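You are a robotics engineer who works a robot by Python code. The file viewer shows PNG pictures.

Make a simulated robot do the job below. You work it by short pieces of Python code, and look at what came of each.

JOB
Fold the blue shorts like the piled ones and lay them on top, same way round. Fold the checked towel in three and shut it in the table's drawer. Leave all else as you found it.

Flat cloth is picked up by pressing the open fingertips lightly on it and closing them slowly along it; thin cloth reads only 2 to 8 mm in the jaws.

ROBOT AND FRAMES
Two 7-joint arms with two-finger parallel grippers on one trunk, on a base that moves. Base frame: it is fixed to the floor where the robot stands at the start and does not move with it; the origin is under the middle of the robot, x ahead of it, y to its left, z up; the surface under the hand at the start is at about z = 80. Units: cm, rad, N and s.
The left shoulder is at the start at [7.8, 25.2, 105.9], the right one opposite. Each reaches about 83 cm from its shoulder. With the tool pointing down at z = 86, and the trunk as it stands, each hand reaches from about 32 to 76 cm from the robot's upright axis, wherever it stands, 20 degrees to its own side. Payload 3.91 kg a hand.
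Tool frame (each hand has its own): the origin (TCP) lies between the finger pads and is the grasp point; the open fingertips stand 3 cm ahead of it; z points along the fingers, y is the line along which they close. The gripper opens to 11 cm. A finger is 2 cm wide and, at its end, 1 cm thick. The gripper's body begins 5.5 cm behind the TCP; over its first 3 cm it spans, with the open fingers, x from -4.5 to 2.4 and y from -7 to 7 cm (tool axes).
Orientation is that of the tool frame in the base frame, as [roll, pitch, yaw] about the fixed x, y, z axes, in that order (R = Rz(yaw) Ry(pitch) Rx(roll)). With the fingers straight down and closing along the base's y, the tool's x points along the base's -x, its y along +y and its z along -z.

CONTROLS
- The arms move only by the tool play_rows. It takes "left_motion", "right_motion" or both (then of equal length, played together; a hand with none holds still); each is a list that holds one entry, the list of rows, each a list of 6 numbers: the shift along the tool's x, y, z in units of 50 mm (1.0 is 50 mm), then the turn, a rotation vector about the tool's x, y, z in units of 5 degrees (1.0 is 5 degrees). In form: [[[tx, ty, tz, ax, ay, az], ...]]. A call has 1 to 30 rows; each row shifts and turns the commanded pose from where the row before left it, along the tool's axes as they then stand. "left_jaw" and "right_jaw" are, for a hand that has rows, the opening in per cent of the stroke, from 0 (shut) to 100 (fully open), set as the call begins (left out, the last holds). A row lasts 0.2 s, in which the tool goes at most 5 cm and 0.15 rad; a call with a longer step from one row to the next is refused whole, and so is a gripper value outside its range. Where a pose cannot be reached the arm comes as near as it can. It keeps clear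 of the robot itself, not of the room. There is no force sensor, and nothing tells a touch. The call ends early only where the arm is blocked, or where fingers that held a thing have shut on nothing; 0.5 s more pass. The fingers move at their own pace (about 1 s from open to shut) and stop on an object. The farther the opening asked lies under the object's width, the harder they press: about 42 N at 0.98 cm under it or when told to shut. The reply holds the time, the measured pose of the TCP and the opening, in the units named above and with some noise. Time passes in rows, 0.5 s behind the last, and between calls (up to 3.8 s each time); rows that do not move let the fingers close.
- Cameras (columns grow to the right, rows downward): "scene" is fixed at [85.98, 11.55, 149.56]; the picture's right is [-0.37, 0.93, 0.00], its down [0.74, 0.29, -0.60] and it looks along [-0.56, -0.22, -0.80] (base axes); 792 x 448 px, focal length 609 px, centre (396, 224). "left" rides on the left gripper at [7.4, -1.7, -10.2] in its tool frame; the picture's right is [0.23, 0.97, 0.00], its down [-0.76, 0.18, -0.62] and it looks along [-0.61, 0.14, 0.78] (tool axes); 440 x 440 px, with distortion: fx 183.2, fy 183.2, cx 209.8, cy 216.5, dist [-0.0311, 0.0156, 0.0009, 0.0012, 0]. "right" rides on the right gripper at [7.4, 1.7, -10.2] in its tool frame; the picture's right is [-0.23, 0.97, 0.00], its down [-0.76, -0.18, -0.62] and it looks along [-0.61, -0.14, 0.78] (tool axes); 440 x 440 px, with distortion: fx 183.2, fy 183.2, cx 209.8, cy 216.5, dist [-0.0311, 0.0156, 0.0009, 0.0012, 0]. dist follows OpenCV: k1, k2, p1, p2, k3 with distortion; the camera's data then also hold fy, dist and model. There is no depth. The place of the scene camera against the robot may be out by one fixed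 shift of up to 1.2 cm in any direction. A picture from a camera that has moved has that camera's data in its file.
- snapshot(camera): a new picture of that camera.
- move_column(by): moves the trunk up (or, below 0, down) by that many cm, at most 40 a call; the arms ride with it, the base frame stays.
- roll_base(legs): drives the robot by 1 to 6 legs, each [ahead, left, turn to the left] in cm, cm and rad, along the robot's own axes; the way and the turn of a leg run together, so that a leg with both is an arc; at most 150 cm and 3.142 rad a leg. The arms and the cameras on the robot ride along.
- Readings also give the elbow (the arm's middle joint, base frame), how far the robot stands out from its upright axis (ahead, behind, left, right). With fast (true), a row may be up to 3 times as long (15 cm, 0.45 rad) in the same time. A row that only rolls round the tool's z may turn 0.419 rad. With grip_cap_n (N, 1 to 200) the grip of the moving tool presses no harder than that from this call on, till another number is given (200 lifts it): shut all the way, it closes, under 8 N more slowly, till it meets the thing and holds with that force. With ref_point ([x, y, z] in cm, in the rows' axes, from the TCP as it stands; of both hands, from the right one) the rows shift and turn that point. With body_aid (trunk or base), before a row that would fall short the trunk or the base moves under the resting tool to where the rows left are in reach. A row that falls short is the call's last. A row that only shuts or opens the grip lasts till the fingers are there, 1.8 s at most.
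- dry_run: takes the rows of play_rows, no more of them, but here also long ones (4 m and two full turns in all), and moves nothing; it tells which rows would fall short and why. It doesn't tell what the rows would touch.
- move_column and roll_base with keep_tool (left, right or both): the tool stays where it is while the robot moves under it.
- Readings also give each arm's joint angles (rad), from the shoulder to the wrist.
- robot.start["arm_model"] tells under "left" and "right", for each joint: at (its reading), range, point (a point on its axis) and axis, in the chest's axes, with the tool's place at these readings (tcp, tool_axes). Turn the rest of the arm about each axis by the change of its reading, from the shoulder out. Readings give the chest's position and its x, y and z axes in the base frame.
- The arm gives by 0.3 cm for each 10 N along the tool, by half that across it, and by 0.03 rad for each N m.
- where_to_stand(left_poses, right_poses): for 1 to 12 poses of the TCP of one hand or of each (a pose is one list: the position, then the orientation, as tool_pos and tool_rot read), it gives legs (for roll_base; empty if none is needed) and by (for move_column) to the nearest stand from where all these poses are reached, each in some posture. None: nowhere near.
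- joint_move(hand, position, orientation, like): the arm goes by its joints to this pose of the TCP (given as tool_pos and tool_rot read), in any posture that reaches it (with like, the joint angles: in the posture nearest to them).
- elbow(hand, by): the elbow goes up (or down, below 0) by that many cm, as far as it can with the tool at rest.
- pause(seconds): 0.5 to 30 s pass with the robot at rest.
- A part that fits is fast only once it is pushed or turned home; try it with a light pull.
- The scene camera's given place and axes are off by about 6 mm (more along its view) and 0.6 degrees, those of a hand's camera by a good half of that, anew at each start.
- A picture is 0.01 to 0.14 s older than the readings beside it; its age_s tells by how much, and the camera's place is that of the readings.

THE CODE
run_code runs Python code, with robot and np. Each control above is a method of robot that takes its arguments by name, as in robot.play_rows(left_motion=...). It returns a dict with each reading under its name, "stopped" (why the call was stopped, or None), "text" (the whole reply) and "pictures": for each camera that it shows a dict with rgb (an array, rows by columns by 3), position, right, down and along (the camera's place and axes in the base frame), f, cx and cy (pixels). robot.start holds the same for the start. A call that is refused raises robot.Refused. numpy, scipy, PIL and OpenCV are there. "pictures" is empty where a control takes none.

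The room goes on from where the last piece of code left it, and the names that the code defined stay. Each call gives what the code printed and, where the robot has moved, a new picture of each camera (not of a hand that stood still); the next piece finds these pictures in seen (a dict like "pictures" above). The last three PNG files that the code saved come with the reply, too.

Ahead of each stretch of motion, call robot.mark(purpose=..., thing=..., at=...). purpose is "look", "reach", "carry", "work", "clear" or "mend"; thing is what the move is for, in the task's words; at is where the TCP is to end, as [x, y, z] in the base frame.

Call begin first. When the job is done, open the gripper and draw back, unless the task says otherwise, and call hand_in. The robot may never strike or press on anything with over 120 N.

Request:
begin()

```text
The code runs in /workdir/runs/start0.
clock: 0.0
left_tool_pos: [46.65, 9.73, 106.44]
left_tool_rot: [3.138, 0.005, 3.141]
left_width: 11.0
left_joint angles: [2.602, 0.478, -1.569, 1.73, -1.133, 1.717, -1.859]
left_elbow: [35.4, 37.89, 119.71]
right_tool_pos: [33.51, -14.46, 106.63]
right_tool_rot: [-3.136, -0.009, -3.138]
right_width: 11.0
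right_joint angles: [2.667, 0.709, -1.436, 2.204, -0.949, 1.705, -1.58]
right_elbow: [31.01, -44.59, 120.0]
trunk travel left (down, up): [-32.1, 19.3]
robot x, y, heading: [-0.39, 0.14, -0.004]
stands out: [51.0, 31.0, 44.0, 51.0]
chest position: [6.05, 0.01, 106.95]
chest axes: [[0.8438, 0.0, -0.5366], [0.0, 1.0, 0.0], [0.5366, 0.0, 0.8438]]
at 0 s; pictures: scene, right, left
```

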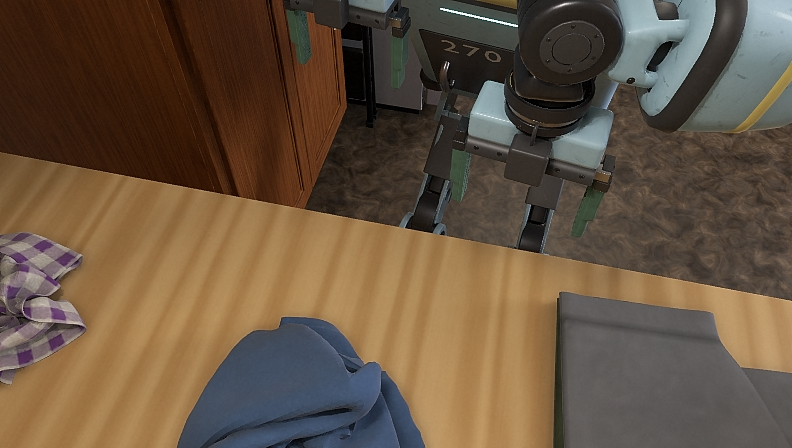

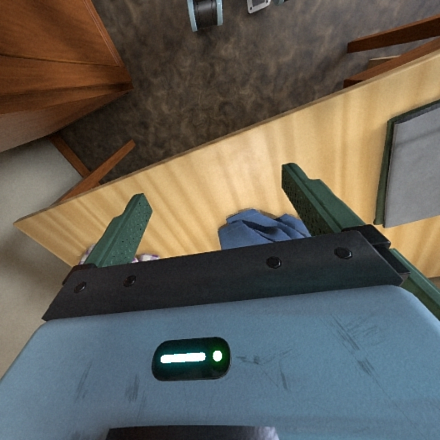

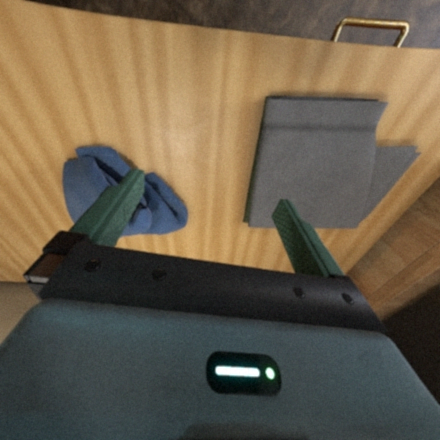

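```python
import numpy as np, cv2
from PIL import Image
print(robot.start.keys())
for k,v in robot.start['pictures'].items():
    print(k,{a:b for a,b in v.items() if a!='rgb'}, v['rgb'].shape)
print(robot.start['arm_model'])
print(robot.start['text'])
for k,v in robot.start['pictures'].items():
    im=Image.fromarray(v['rgb']); im.resize((im.width*2,im.height*2),Image.LANCZOS).save(f's_{k}.png')
print([m for m in dir(robot) if not m.startswith('_')])
```

```text
dict_keys(['stopped', 'text', 'clock', 'left_tool_pos', 'left_tool_rot', 'left_width', 'left_joint angles', 'left_elbow', 'right_tool_pos', 'right_tool_rot', 'right_width', 'right_joint angles', 'right_elbow', 'trunk travel left (down, up)', 'robot x, y, heading', 'stands out', 'chest position', 'chest axes', 'pictures', 'arm_model'])
scene {'position': array([ 85.98,  11.55, 149.56]), 'right': array([-0.3694,  0.9293,  0.    ]), 'down': array([ 0.7414,  0.2947, -0.603 ]), 'along': array([-0.5603, -0.2227, -0.7978]), 'f': 608.7, 'cx': 396.0, 'cy': 224.0, 'age_s': 0.097} (448, 792, 3)
right {'position': array([ 26.28, -12.66, 116.85]), 'right': array([ 0.224 ,  0.9746, -0.0069]), 'down': array([ 0.7678, -0.1721,  0.6171]), 'along': array([ 0.6002, -0.1436, -0.7868]), 'f': 183.2, 'cx': 209.8, 'cy': 216.5, 'fy': 183.2, 'dist': array([-0.0311,  0.0156,  0.0009,  0.0012,  0.    ]), 'model': 'radial', 'age_s': 0.105} (440, 440, 3)
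left {'position': array([ 39.17,   8.02, 116.64]), 'right': array([-0.2282,  0.9736,  0.0025]), 'down': array([0.7589, 0.1762, 0.6269]), 'along': array([ 0.6099,  0.145 , -0.779 ]), 'f': 183.2, 'cx': 209.8, 'cy': 216.5, 'fy': 183.2, 'dist': array([-0.0311,  0.0156,  0.0009,  0.0012,  0.    ]), 'model': 'radial', 'age_s': 0.104} (440, 440, 3)
{'left': {'at': [2.60194, 0.47909, -1.56835, 1.72892, -1.13202, 1.71705, -1.8586], 'range': [[-1.15192, 2.96706], [-0.40143, 2.56563], [-2.56563, 2.56563], [0.03491, 2.51327], [-2.86234, 2.86234], [-2.00713, 2.00713], [-3.00197, 3.00197]], 'point': [[2.0, 18.2, 0.0], [2.0, 25.2, 0.0], [6.55, 29.8, 7.6], [17.88, 37.88, 26.53], [20.91, 29.49, 31.64], [24.26, 9.67, 37.32], [27.23, 9.69, 32.69]], 'axis': [[0.0, -1.0, 0.0], [-0.8579, 0.0, 0.5138], [-0.456, -0.4609, -0.7614], [0.8585, -0.0021, -0.5128], [-0.16, 0.949, -0.2718], [0.8058, 0.2846, 0.5193], [-0.5407, -0.0037, 0.8412]], 'slides': [False, False, False, False, False, False, False], 'tcp': [34.53, 9.74, 21.34], 'tool_axes': [[-0.8412, -0.0007, -0.5408], [-0.0027, 1.0, 0.0027], [0.5407, 0.0037, -0.8412]]}, 'right': {'at': [2.66704, 0.70825, -1.4371, 2.204, -0.94998, 1.70449, -1.57917], 'range': [[-1.15192, 2.96706], [-0.40143, 2.56563], [-2.56563, 2.56563], [0.03491, 2.51327], [-2.86234, 2.86234], [-2.00713, 2.00713], [-3.00197, 3.00197]], 'point': [[2.0, -18.2, 0.0], [2.0, -25.2, 0.0], [5.46, -31.69, 6.75], [14.08, -44.59, 24.39], [14.6, -35.08, 28.25], [13.28, -14.36, 30.58], [16.19, -14.39, 25.91]], 'axis': [[0.0, -1.0, 0.0], [0.8895, 0.0, -0.4569], [0.347, -0.6505, 0.6756], [-0.9212, -0.1013, 0.3757], [-0.0635, 0.9917, 0.1117], [-0.8481, 0.0054, -0.5298], [0.5298, -0.0051, -0.8481]], 'slides': [False, False, False, False, False, False, False], 'tcp': [23.34, -14.46, 14.46], 'tool_axes':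 [[-0.8481, -0.003, -0.5298], [0.0002, 1.0, -0.0059], [0.5298, -0.0051, -0.8481]]}}
clock: 0.0
left_tool_pos: [46.65, 9.73, 106.44]
left_tool_rot: [3.138, 0.005, 3.141]
left_width: 11.0
left_joint angles: [2.602, 0.478, -1.569, 1.73, -1.133, 1.717, -1.859]
left_elbow: [35.4, 37.89, 119.71]
right_tool_pos: [33.51, -14.46, 106.63]
right_tool_rot: [-3.136, -0.009, -3.138]
right_width: 11.0
right_joint angles: [2.667, 0.709, -1.436, 2.204, -0.949, 1.705, -1.58]
right_elbow: [31.01, -44.59, 120.0]
trunk travel left (down, up): [-32.1, 19.3]
robot x, y, heading: [-0.39, 0.14, -0.004]
stands out: [51.0, 31.0, 44.0, 51.0]
chest position: [6.05, 0.01, 106.95]
chest axes: [[0.8438, 0.0, -0.5366], [0.0, 1.0, 0.0], [0.5366, 0.0, 0.8438]]
['Refused', 'start']
at 0 s; pictures: s_scene.png, s_right.png, s_left.png
```

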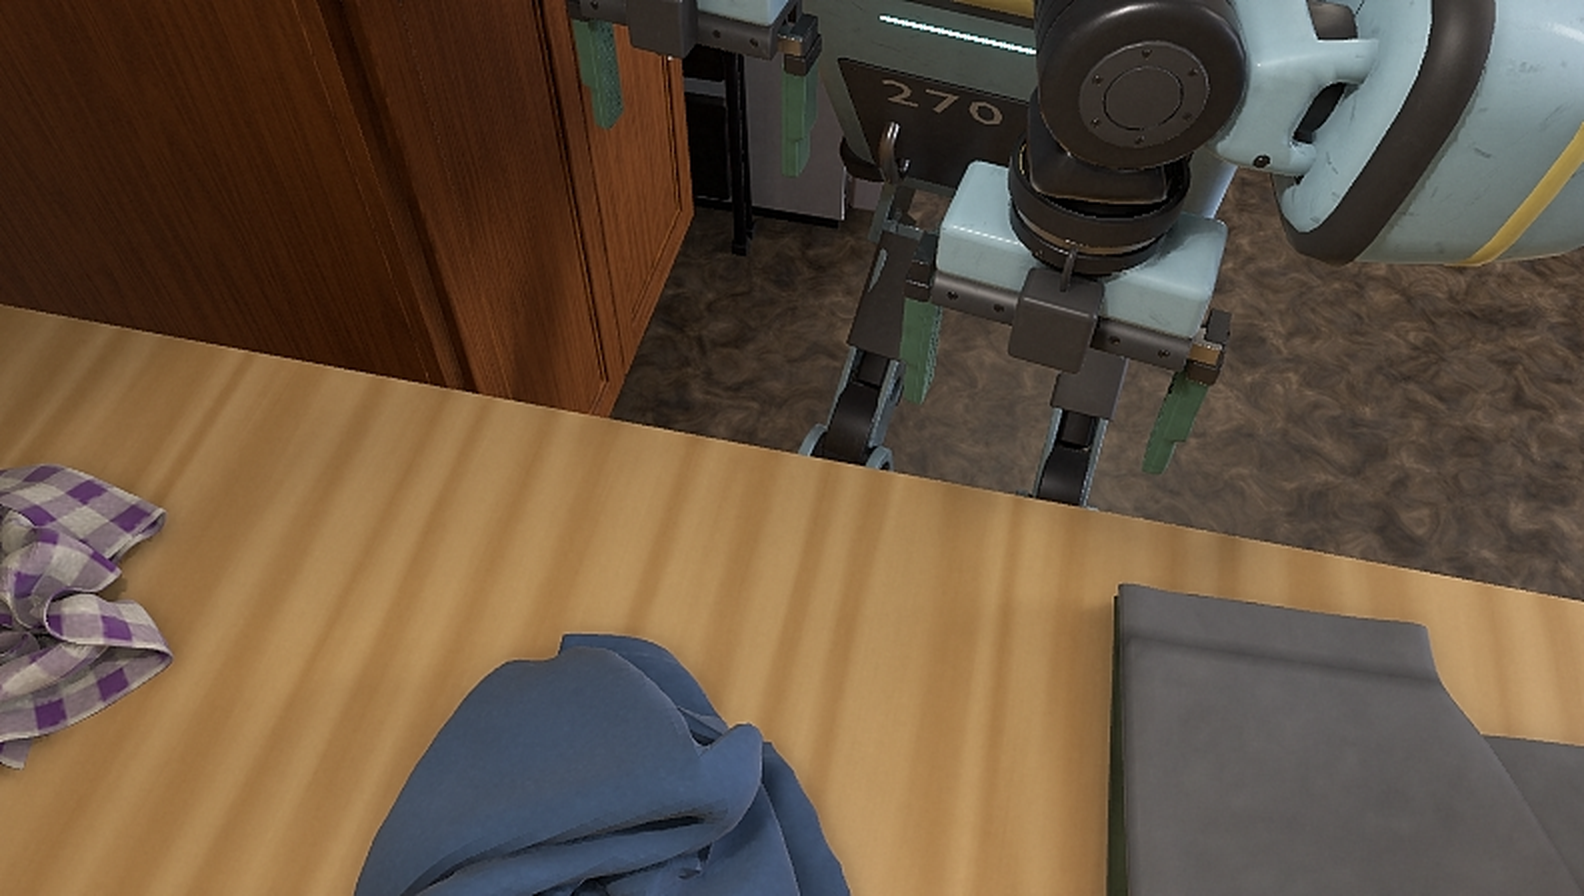

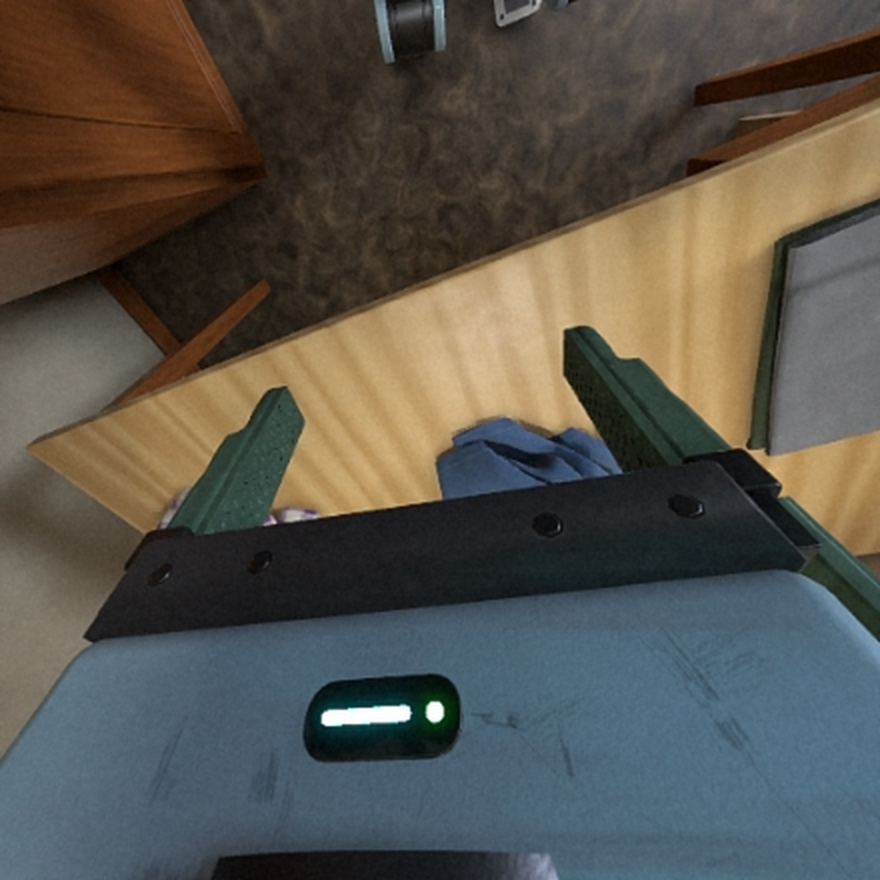

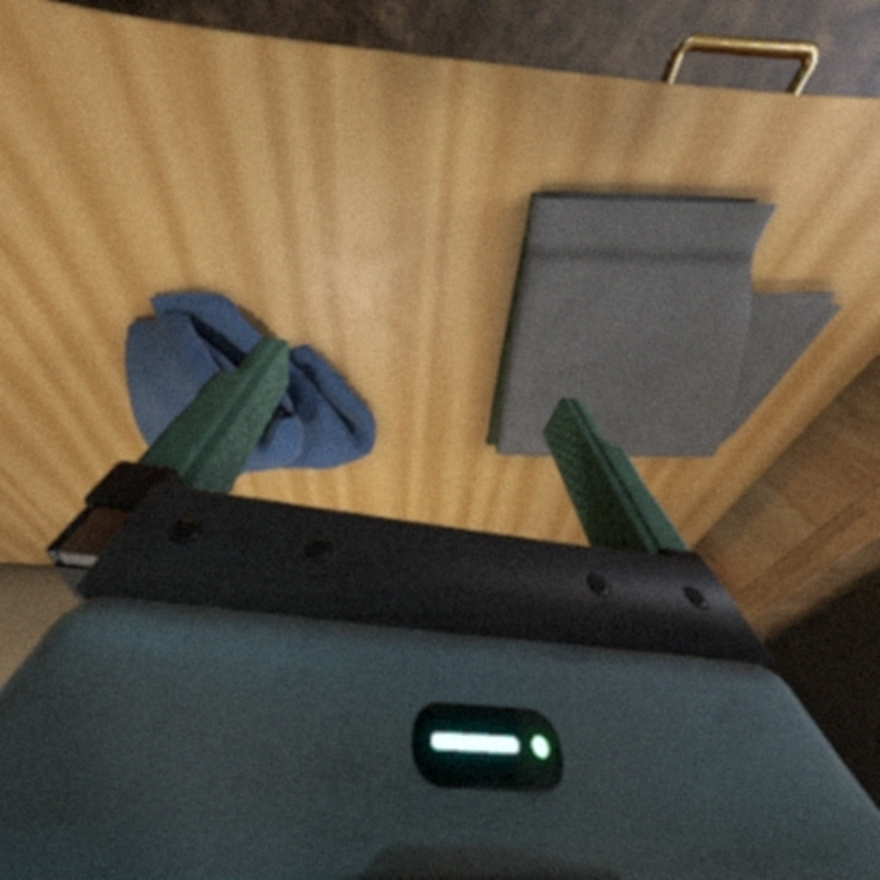

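```python
from scipy.spatial.transform import Rotation as Rot
from PIL import ImageDraw
def proj(cam,P):
    P=np.asarray(P,float); d=P-cam['position']
    X=d@cam['right'];Y=d@cam['down'];Z=d@cam['along']
    Zs=np.where(Z>1e-3,Z,1e-3)
    x=X/Zs;y=Y/Zs
    if 'dist' in cam:
        k1,k2,p1,p2,k3=cam['dist'];r2=x*x+y*y
        f=1+k1*r2+k2*r2*r2+k3*r2**3
        x,y=x*f+2*p1*x*y+p2*(r2+2*x*x),y*f+p1*(r2+2*y*y)+2*p2*x*y
    u=cam['f']*x+cam['cx'];v=cam.get('fy',cam['f'])*y+cam['cy']
    u=np.where(Z>1e-3,u,-1e4)
    return np.stack([u,v],-1)
def ray(cam,u,v):
    if 'dist' in cam:
        K=np.array([[cam['f'],0,cam['cx']],[0,cam['fy'],cam['cy']],[0,0,1]])
        x,y=cv2.undistortPointsIter(np.array([[[u,v]]],float),K,np.array(cam['dist']),None,None,(3,100,1e-9))[0,0]
    else:
        x=(u-cam['cx'])/cam['f'];y=(v-cam['cy'])/cam['f']
    d=x*cam['right']+y*cam['down']+cam['along']
    return d/np.linalg.norm(d)
def onz(cam,u,v,z=80):
    d=ray(cam,u,v);return cam['position']+d*(z-cam['position'][2])/d[2]
def tri(obs):
    A=np.zeros((3,3));b=np.zeros(3)
    for cam,u,v in obs:
        d=ray(cam,u,v);M=np.eye(3)-np.outer(d,d);A+=M;b+=M@cam['position']
    P=np.linalg.solve(A,b)
    return P,[round(float(np.linalg.norm(np.cross(P-c['position'],ray(c,u,v)))),2) for c,u,v in obs]
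def ortho(cam,xr=(20,100),yr=(-75,70),z=80,s=8,name=None,grid=10,gain=1):
    # picture: up = +x, left = +y (as the robot sees it)
    xs=np.arange(xr[1],xr[0],-1/s);ys=np.arange(yr[1],yr[0],-1/s)
    X,Y=np.meshgrid(xs,ys,indexing='ij')
    uv=proj(cam,np.stack([X,Y,np.full_like(X,z)],-1)).astype(np.float32)
    im=cv2.remap(cam['rgb'],uv[...,0],uv[...,1],cv2.INTER_CUBIC)
    if gain!=1: im=np.clip(im*float(gain),0,255).astype(np.uint8)
    im=Image.fromarray(im);d=ImageDraw.Draw(im,'RGBA')
    if grid:
        for x in np.arange(np.ceil(xr[0]/grid)*grid,xr[1],grid):
            r=(xr[1]-x)*s;d.line([(0,r),(im.width,r)],fill=(255,255,255,60));d.text((2,r-11),f'x{x:.0f}',fill=(255,255,0))
        for y in np.arange(np.ceil(yr[0]/grid)*grid,yr[1],grid):
            c=(yr[1]-y)*s;d.line([(c,0),(c,im.height)],fill=(255,255,255,60));d.text((c+2,2),f'y{y:.0f}',fill=(255,255,0))
    if name: im.save(name)
    return im
S0=robot.start['pictures']
for k in S0: ortho(S0[k],xr=(15,115),yr=(-85,85),name=f'o_{k}.png')
print(tri([(S0['scene'],560,292),(S0['left'],266.5,97.5),(S0['right'],394,123)]))
print(tri([(S0['scene'],281,317),(S0['left'],76,149)]))
print(tri([(S0['scene'],713,313),(S0['left'],387,102)]))
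```

```text
(array([40.23796972, 17.12056193, 81.39058452]), [0.82, 0.75, 0.26])
(array([ 56.82410115, -15.47837971,  80.37254126]), [0.42, 0.42])
(array([36.95504599, 35.06601233, 83.23684634]), [0.87, 0.87])
at 0 s; pictures: o_scene.png, o_right.png, o_left.png
```

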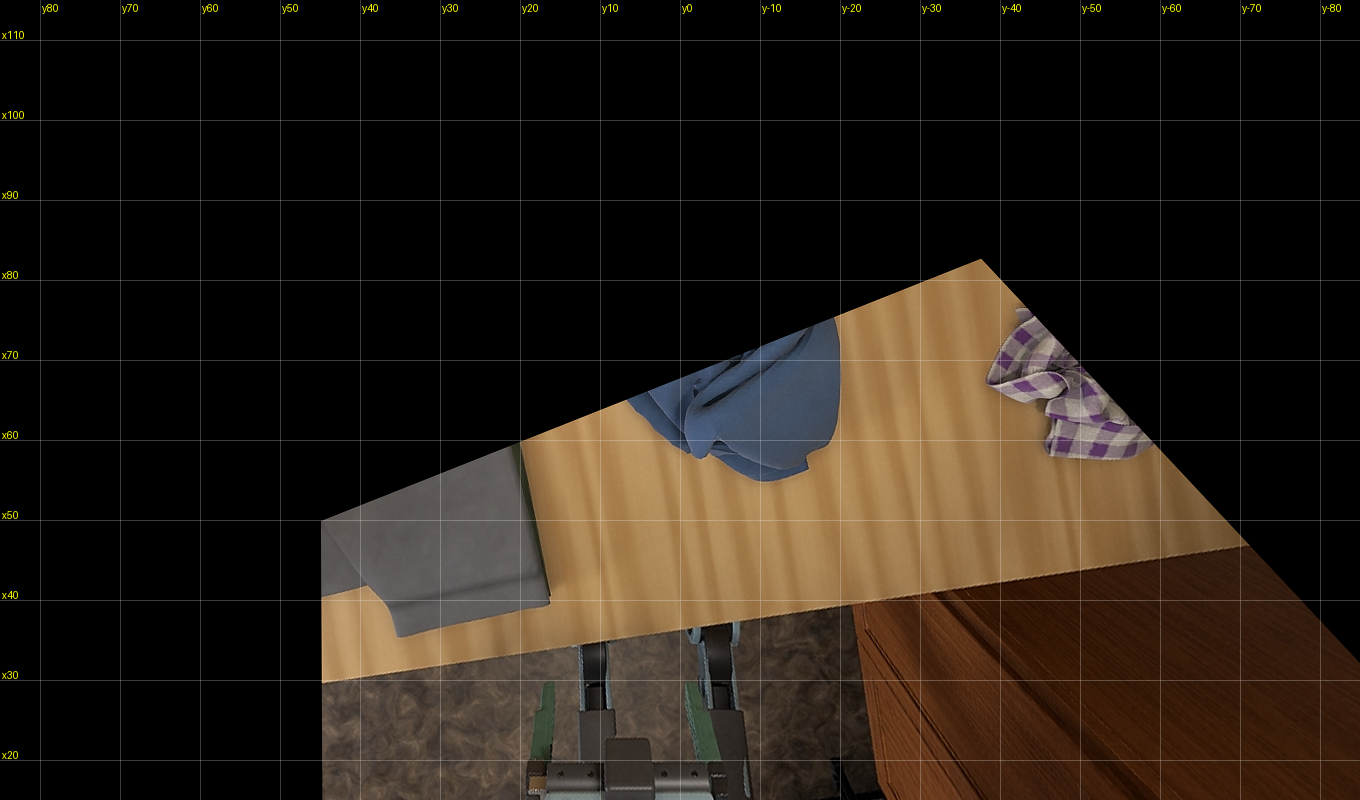

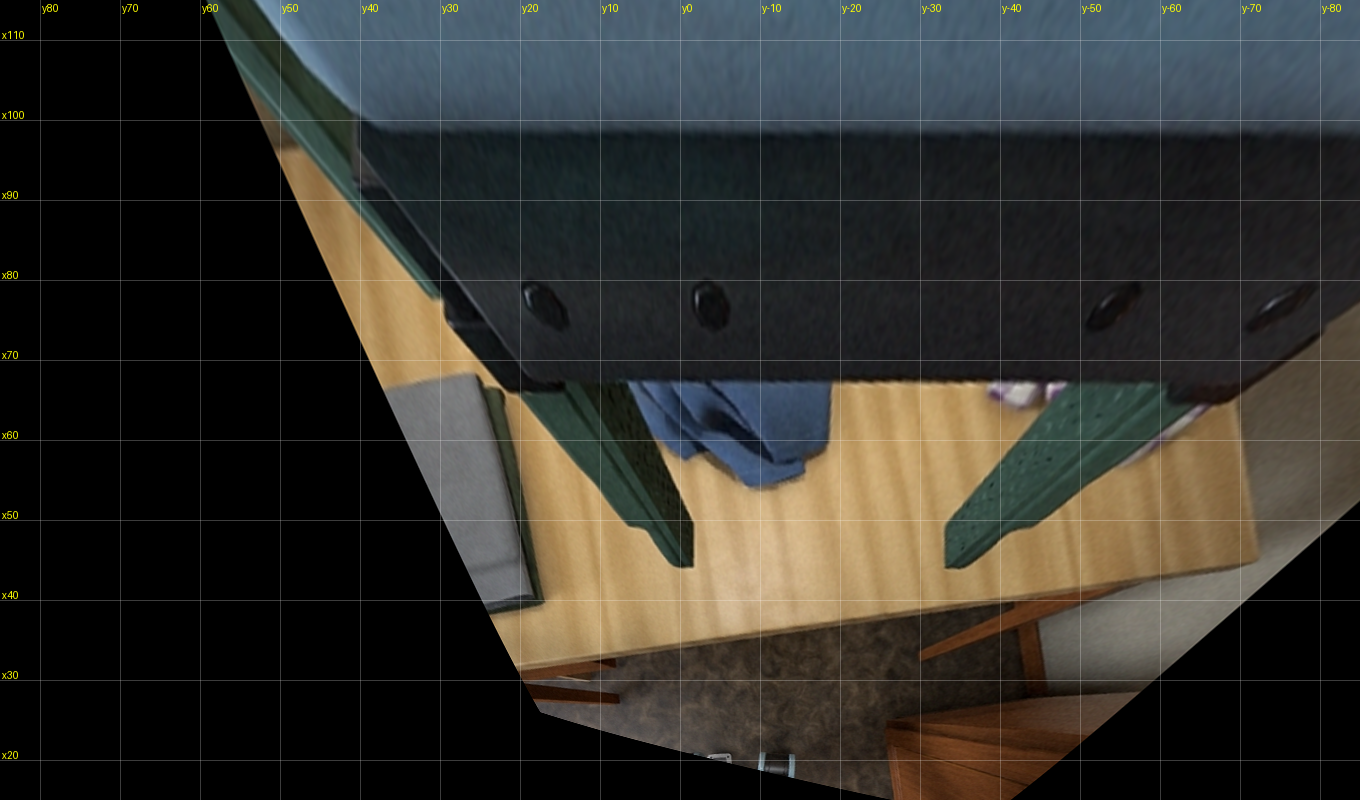

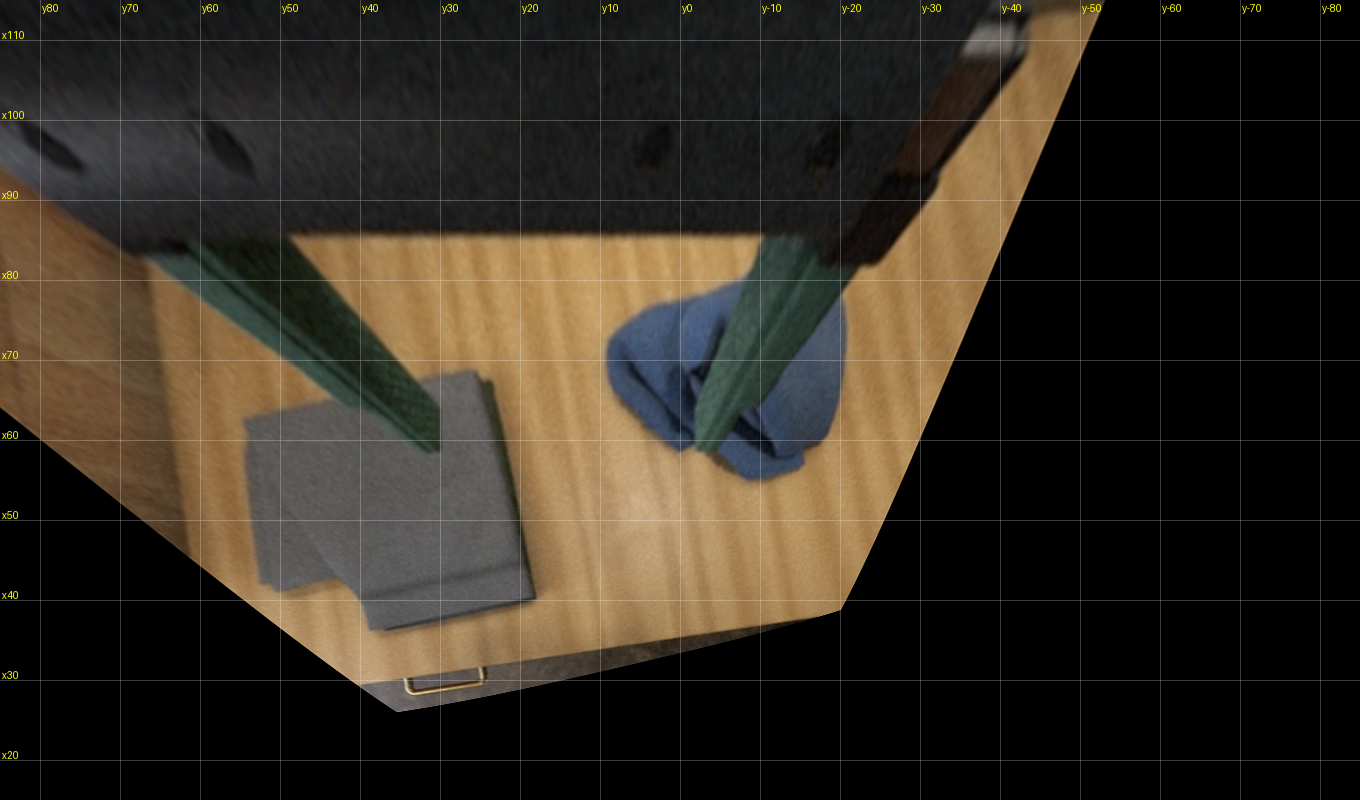

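```python
def snap(c,n=1):
    ps=[robot.snapshot(camera=c)['pictures'][c] for i in range(n)]
    p=dict(ps[-1]); p['rgb']=np.mean([q['rgb'].astype(float) for q in ps],0).round().astype(np.uint8)
    for k in ('position','right','down','along'): p[k]=np.mean([q[k] for q in ps],0)
    return p
def crop(cam,box,k=4,name='c.png',gamma=1,ticks=20):
    a=cam['rgb'] if isinstance(cam,dict) else cam
    a=(255*(a/255.)**gamma).astype(np.uint8)
    im=Image.fromarray(a).crop(box);im=im.resize((int(im.width*k),int(im.height*k)),Image.BICUBIC)
    d=ImageDraw.Draw(im)
    if ticks:
        for u in range((box[0]//ticks+1)*ticks,box[2],ticks):
            c=(u-box[0]+.5)*k;d.line([(c,0),(c,6)],fill=(255,255,0));d.text((c+2,4),str(u),fill=(255,255,0))
        for v in range((box[1]//ticks+1)*ticks,box[3],ticks):
            r=(v-box[1]+.5)*k;d.line([(0,r),(6,r)],fill=(255,255,0));d.text((8,r-5),str(v),fill=(255,255,0))
    if name: im.save(name)
    return im
A={c:snap(c,4) for c in ('scene','left','right')}
crop(A['scene'],(160,300,440,448),5,'a.png',0.7)
crop(A['left'],(40,110,210,260),6,'b.png',0.7)
crop(A['left'],(230,70,440,250),6,'c.png',0.8)
print(robot.snapshot(camera='scene')['text'])
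print('wardrobe corner',onz(A['right'],132,88,0),onz(A['right'],52,136,0),onz(A['right'],90,0,0),onz(A['scene'],346,108,0))
print('legs',onz(A['right'],133,142,0),onz(A['right'],348,48,0),onz(A['right'],345,82,0),'wheel',onz(A['right'],207,30,4),onz(A['scene'],420,225,8),onz(A['scene'],532,245,8))
```

```text
taken
wardrobe corner [ 22.01049582 -54.88283404   0.        ] [  32.79693875 -114.62111178    0.        ] [ -9.39803635 -57.51528029   0.        ] [-61.03049574 -66.24199757   0.        ]
legs [ 47.59815539 -67.40710888   0.        ] [30.97740939 52.23178475  0.        ] [44.44764345 53.91370006  0.        ] wheel [ 10.47995239 -11.2030501    4.        ] [-15.68048277 -21.3372375    8.        ] [-20.76123427  10.70226308   8.        ]
at 0 s; pictures: a.png, b.png, c.png
```

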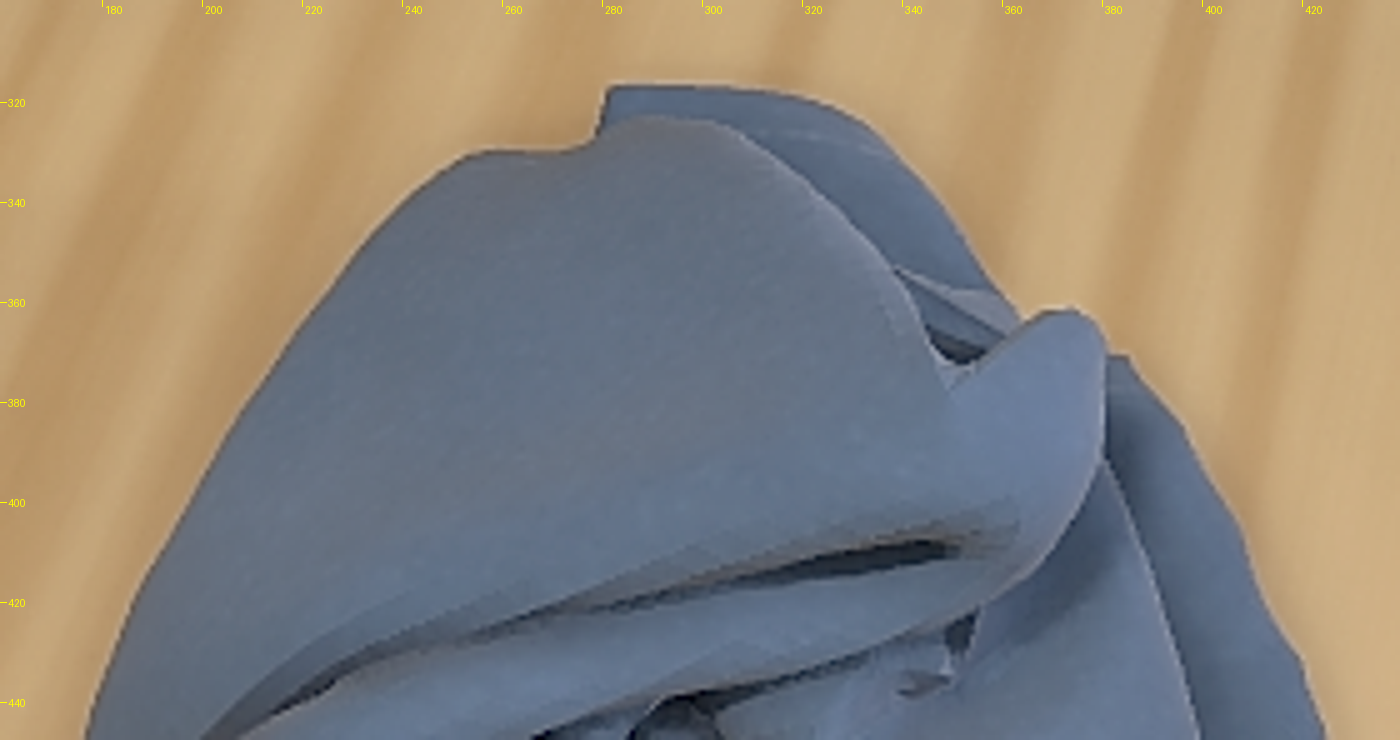

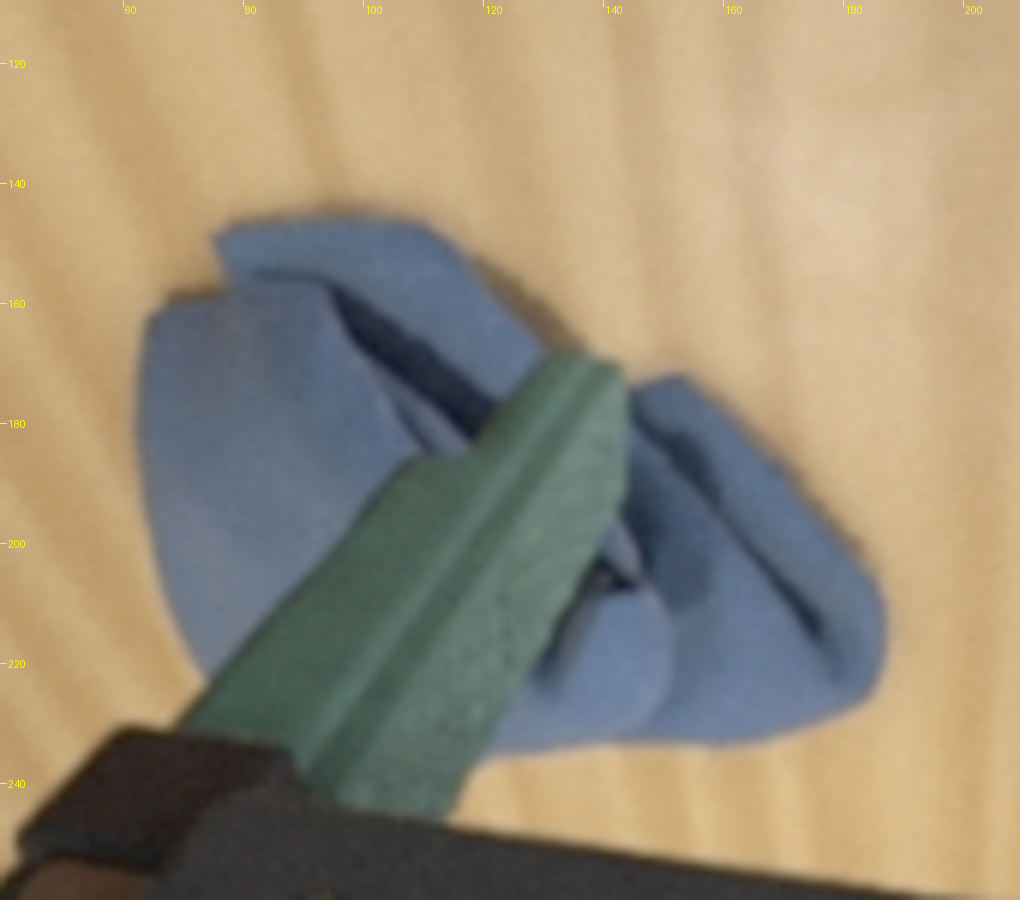

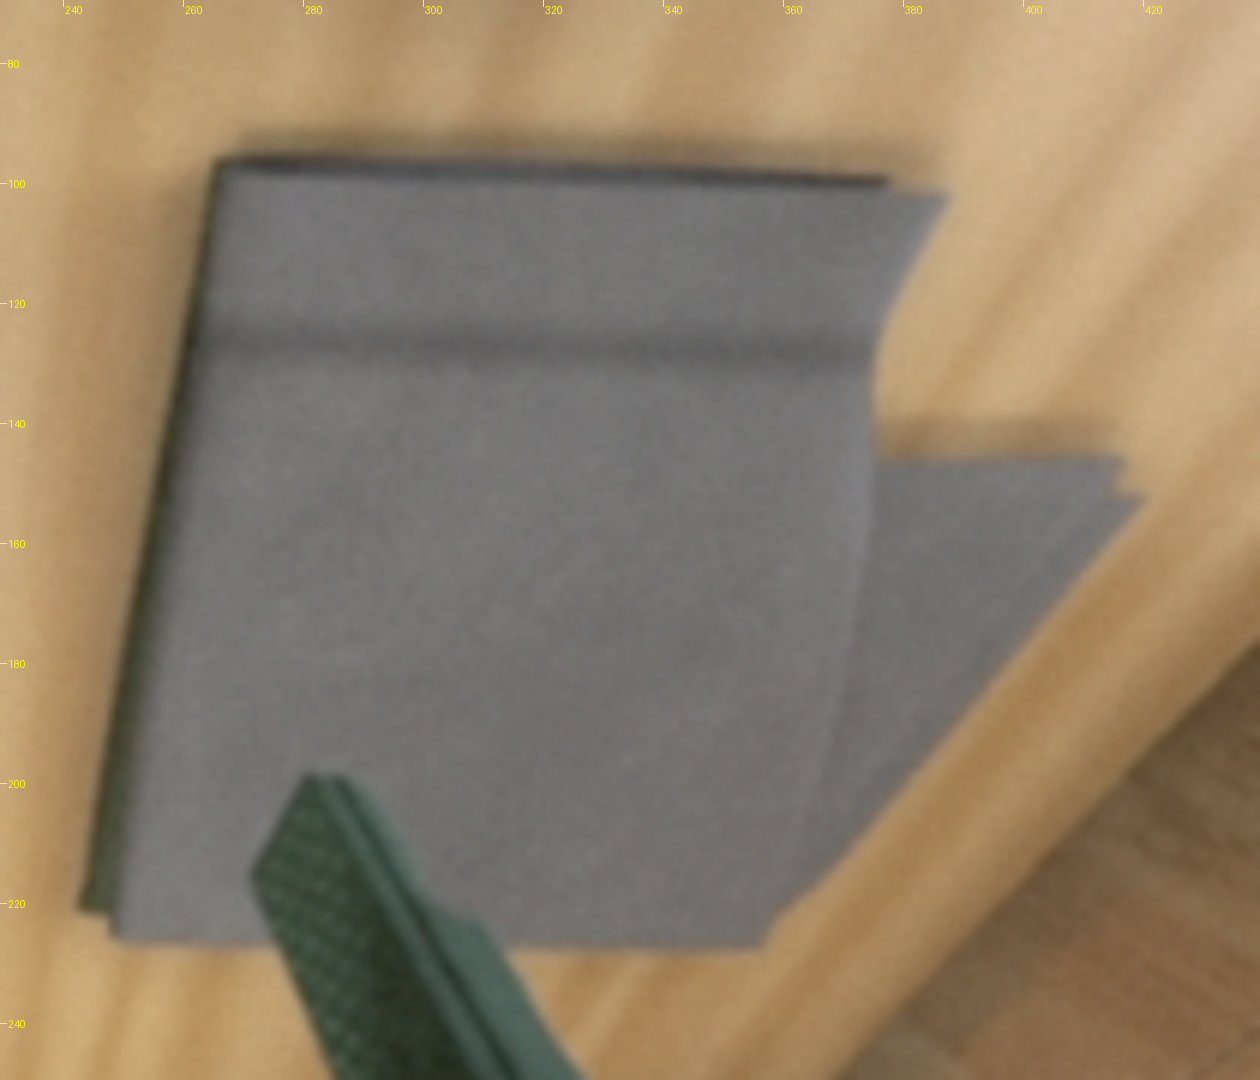

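```python
from scipy.spatial.transform import Slerp
from scipy.interpolate import PchipInterpolator, CubicSpline
# table edge in the scene picture
im=A['scene']['rgb'].astype(float)
pts=[]
for u in list(range(20,380,20))+list(range(570,790,20)):
    v0=int(152+ (300-152)*u/792); col=im[v0-8:v0+9,u,1]; g=np.diff(col); i=np.argmax(g); pts.append(onz(A['scene'],u,v0-8+i+.5,80))
pts=np.array(pts); print('scene edge',np.polyfit(pts[:,1],pts[:,0],1))
for c,pp in (('left',[(20,0),(150,20),(330,41),(435,48)]),('right',[(14,221),(150,164),(300,106),(435,51)])):
    q=np.array([onz(A[c],*p,80) for p in pp]);print(c,np.polyfit(q[:,1],q[:,0],1))
TH=0.146
RT=Rot.from_euler('z',TH).as_matrix()
def T(u,v,z): return RT@np.array([u,v,z],float)      # table frame -> base
def Ti(p): return RT.T@np.asarray(p,float)
R0=np.diag([-1.,1,-1])
def ori(yaw=0,tilt=0,tdir=0):
    # table frame, degrees: yaw of the hand, fingers tilted by tilt towards azimuth tdir
    a=np.radians(tdir); ax=np.array([np.sin(a),-np.cos(a),0])
    return RT@Rot.from_rotvec(ax*np.radians(tilt)).as_matrix()@Rot.from_euler('z',yaw,degrees=True).as_matrix()@R0
ST={'r':robot.start}
def pose(h,r=None):
    r=r or ST['r']; return np.array(r[h+'_tool_pos'],float),Rot.from_euler('xyz',r[h+'_tool_rot']).as_matrix()
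def torows(start,poses):
    p,R=start;rows=[]
    for q,Q in poses:
        rows.append([float(x) for x in list(R.T@(q-p)/5)+list(Rot.from_matrix(R.T@Q).as_rotvec()/np.radians(5))]);p,R=q,Q
    return rows
def status(r=None):
    r=r or ST['r']
    for h in ('left','right'):
        p,R=pose(h,r);print(h,'T',Ti(p).round(2),'z',Ti(R[:,2]).round(2),'y',Ti(R[:,1]).round(2),'w',r[h+'_width'],'elb',Ti(r[h+'_elbow']).round(0),'q',np.round(r[h+'_joint angles'],2))
    print('t',r['clock'],'base',Ti(list(r['robot x, y, heading'][:2])+[0])[:2].round(1),round(r['robot x, y, heading'][2]-TH,3),'chest',Ti(r['chest position']).round(1),'out',r['stands out'],'trunk',r['trunk travel left (down, up)'],'stopped',r['stopped'])
status()
p,R=pose('right')
r=robot.dry_run(right_motion=[torows((p,R),[(T(58,-18,108),ori())])])
print(r)
```

```text
scene edge [-0.14859921 36.32899868]
left [-0.15075299 35.43586424]
right [-0.14278515 34.09442073]
left T [ 47.57   2.84 106.44] z [ 0.01  0.   -1.  ] y [0.15 0.99 0.  ] w 11.0 elb [ 41.  32. 120.] q [ 2.6   0.48 -1.57  1.73 -1.13  1.72 -1.86]
right T [ 31.05 -19.18 106.63] z [-0.01 -0.   -1.  ] y [ 0.14  0.99 -0.01] w 11.0 elb [ 24. -49. 120.] q [ 2.67  0.71 -1.44  2.2  -0.95  1.7  -1.58]
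t 0.0 base [-0.4  0.2] -0.15 chest [  6.   -0.9 107. ] out [51.0, 31.0, 44.0, 51.0] trunk [-32.1, 19.3] stopped None
{'stopped': None, 'text': 'every row is in reach', 'every row is in reach': '', 'pictures': {}}
at 0 s; pictures: scene
```

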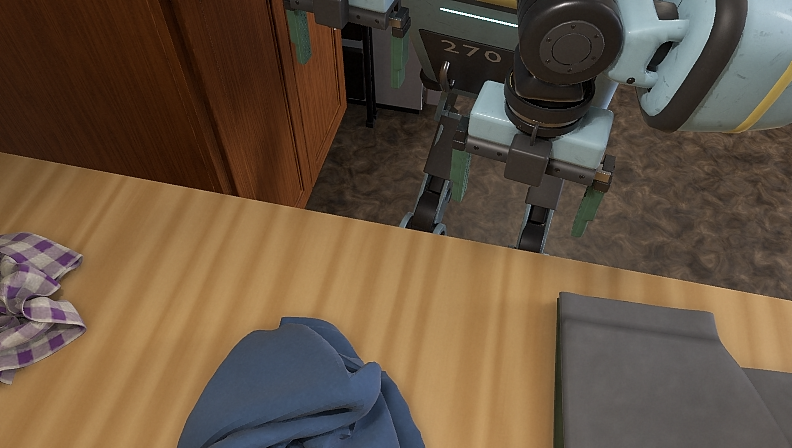

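```python
def base_to(u,v,hd=0.0,**kw):
    x,y,h=ST['r']['robot x, y, heading']
    tgt=T(u,v,0); d=tgt[:2]-np.array([x,y]); dh=TH+hd-h
    hm=h+dh/2; c,s=np.cos(hm),np.sin(hm)
    k=1 if abs(dh)<1e-4 else (dh/2)/np.sin(dh/2)
    leg=[float((c*d[0]+s*d[1])*k),float((-s*d[0]+c*d[1])*k),float(dh)]
    r=robot.roll_base(legs=[leg],**kw); ST['r']=r; CMD.clear(); return r
CMD={}
robot.mark(purpose='reach',thing='blue shorts',at=[float(x) for x in T(57,-2,106.4)])
r=base_to(10,-12); status(); print(r['text'])
def orthoT(cam,ur=(25,110),vr=(-85,60),z=80,s=9,name=None,grid=10,gamma=1):
    us=ur[1]-np.arange(int((ur[1]-ur[0])*s))/s;vs=vr[1]-np.arange(int((vr[1]-vr[0])*s))/s
    U,V=np.meshgrid(us,vs,indexing='ij')
    uv=proj(cam,np.stack([U,V,np.full_like(U,z)],-1)@RT.T).astype(np.float32)
    im=cv2.remap(cam['rgb'],uv[...,0],uv[...,1],cv2.INTER_CUBIC)
    if gamma!=1: im=(255*(im/255.)**gamma).astype(np.uint8)
    im=Image.fromarray(im);d=ImageDraw.Draw(im,'RGBA')
    if grid:
        for x in np.arange(np.ceil(ur[0]/grid)*grid,ur[1],grid):
            r=(ur[1]-x)*s;d.line([(0,r),(im.width,r)],fill=(255,255,255,45));d.text((2,r-11),f'u{x:.0f}',fill=(255,255,0))
        for y in np.arange(np.ceil(vr[0]/grid)*grid,vr[1],grid):
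            c=(vr[1]-y)*s;d.line([(c,0),(c,im.height)],fill=(255,255,255,45));d.text((c+2,2),f'v{y:.0f}',fill=(255,255,0))
    if name: im.save(name)
    return im
B={c:snap(c,4) for c in ('scene','left','right')}
orthoT(B['left'],name='a.png');orthoT(B['right'],name='b.png')
```

```text
left T [ 56.87  -2.07 106.42] z [ 0.  0. -1.] y [-0.01  1.    0.  ] w 11.0 elb [ 45.  26. 120.] q [ 2.6   0.48 -1.57  1.73 -1.13  1.72 -1.86]
right T [ 43.93 -26.36 106.63] z [-0.01 -0.01 -1.  ] y [-0.01  1.   -0.01] w 11.0 elb [ 42. -56. 120.] q [ 2.67  0.71 -1.44  2.2  -0.95  1.7  -1.58]
t 2.0 base [ 10.3 -12.3] 0.01 chest [ 16.4 -12.1 107. ] out [51.0, 31.0, 44.0, 51.0] trunk [-32.1, 19.3] stopped None
clock: 2.0
left_tool_pos: [56.57, 6.23, 106.42]
left_tool_rot: [3.138, 0.005, -2.986]
left_width: 11.0
left_joint angles: [2.602, 0.48, -1.569, 1.73, -1.133, 1.717, -1.859]
left_elbow: [41.1, 32.31, 119.68]
right_tool_pos: [47.3, -19.69, 106.63]
right_tool_rot: [-3.136, -0.009, -2.984]
right_width: 11.0
right_joint angles: [2.667, 0.709, -1.436, 2.204, -0.949, 1.705, -1.58]
right_elbow: [49.39, -49.82, 120.0]
trunk travel left (down, up): [-32.1, 19.3]
robot x, y, heading: [11.97, -10.72, 0.156]
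stands out: [51.0, 31.0, 44.0, 51.0]
chest position: [17.96, -9.62, 106.95]
chest axes: [[0.8338, 0.1294, -0.5368], [-0.1532, 0.9882, 0.0003], [0.5305, 0.082, 0.8437]]
at 2 s; pictures: scene, right, left, a.png, b.png
```

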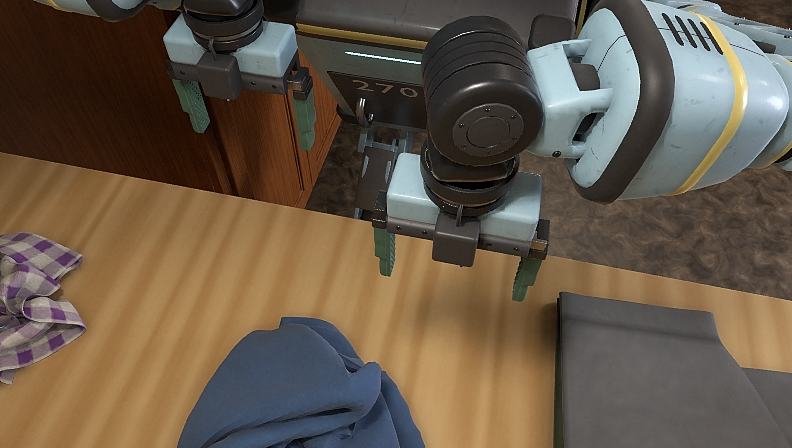

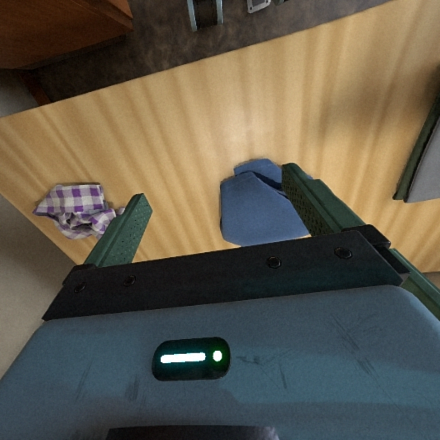

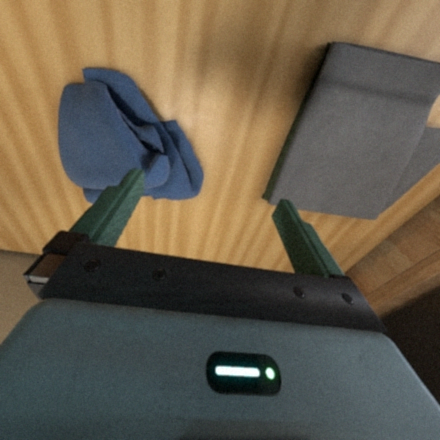

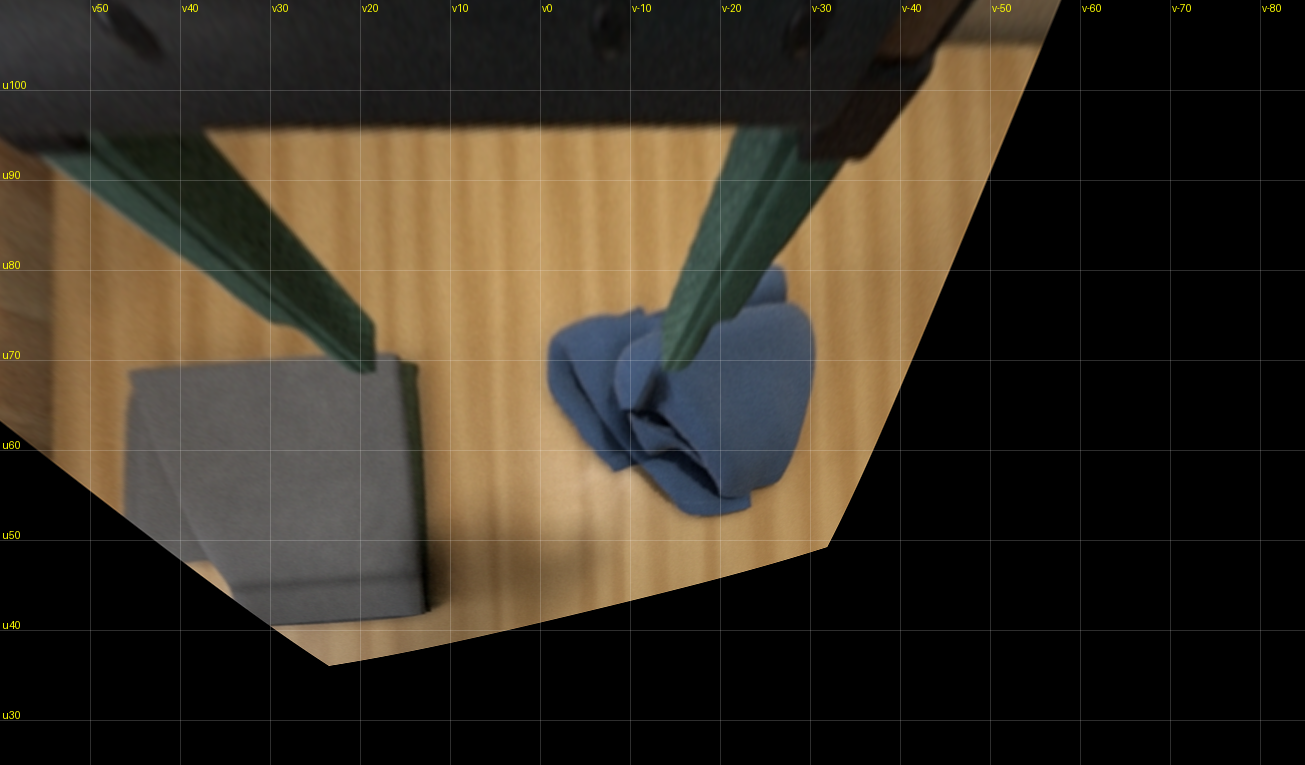

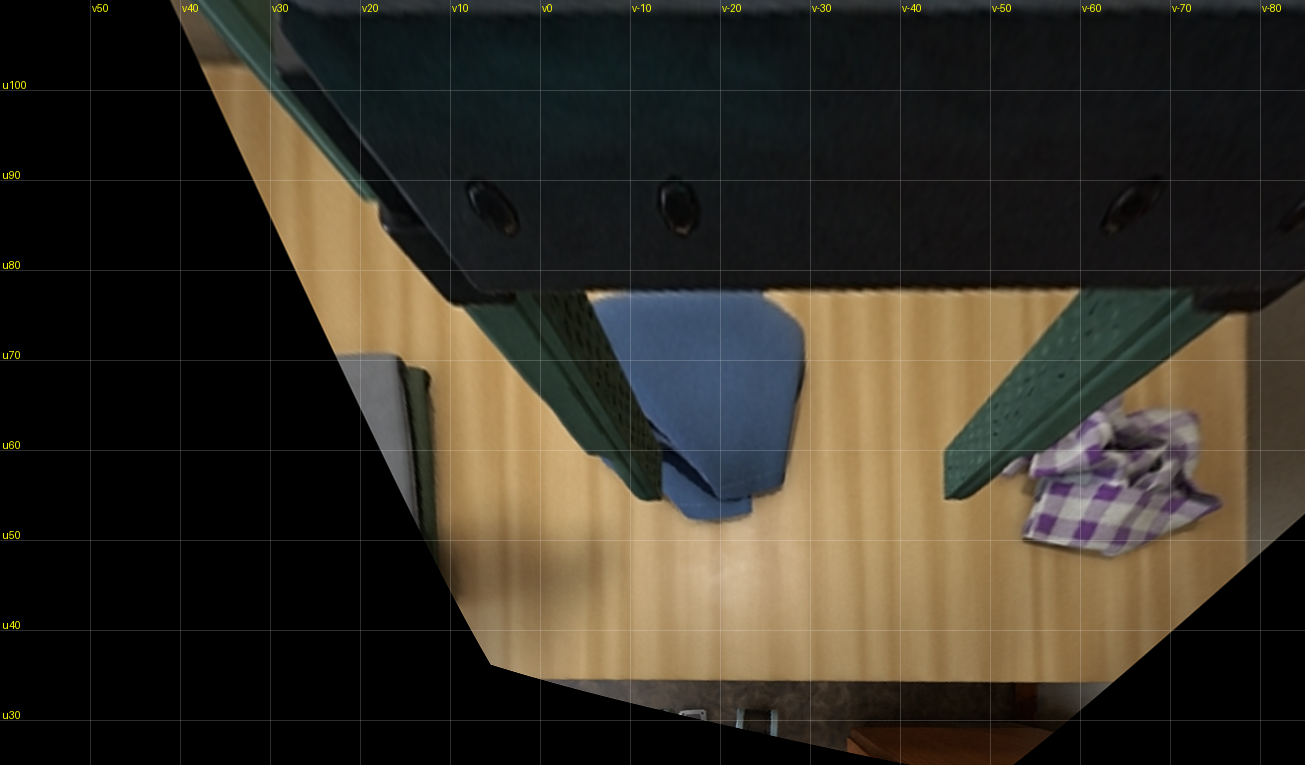

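```python
B['left']=snap('left',10)
crop(B['left'],(45,55,215,215),6,'a.png',0.7)
def enh(cam,box,k,name,lo=40,hi=170):
    a=cam['rgb'].astype(float); a=np.clip((a-lo)/(hi-lo),0,1)*255
    return crop(a.astype(np.uint8),box,k,name)
enh(B['scene'],(170,305,430,448),5,'b.png',30,130)
crop(B['right'],(25,165,135,250),8,'c.png',0.8)
```

```text
at 2 s; pictures: a.png, b.png, c.png
```

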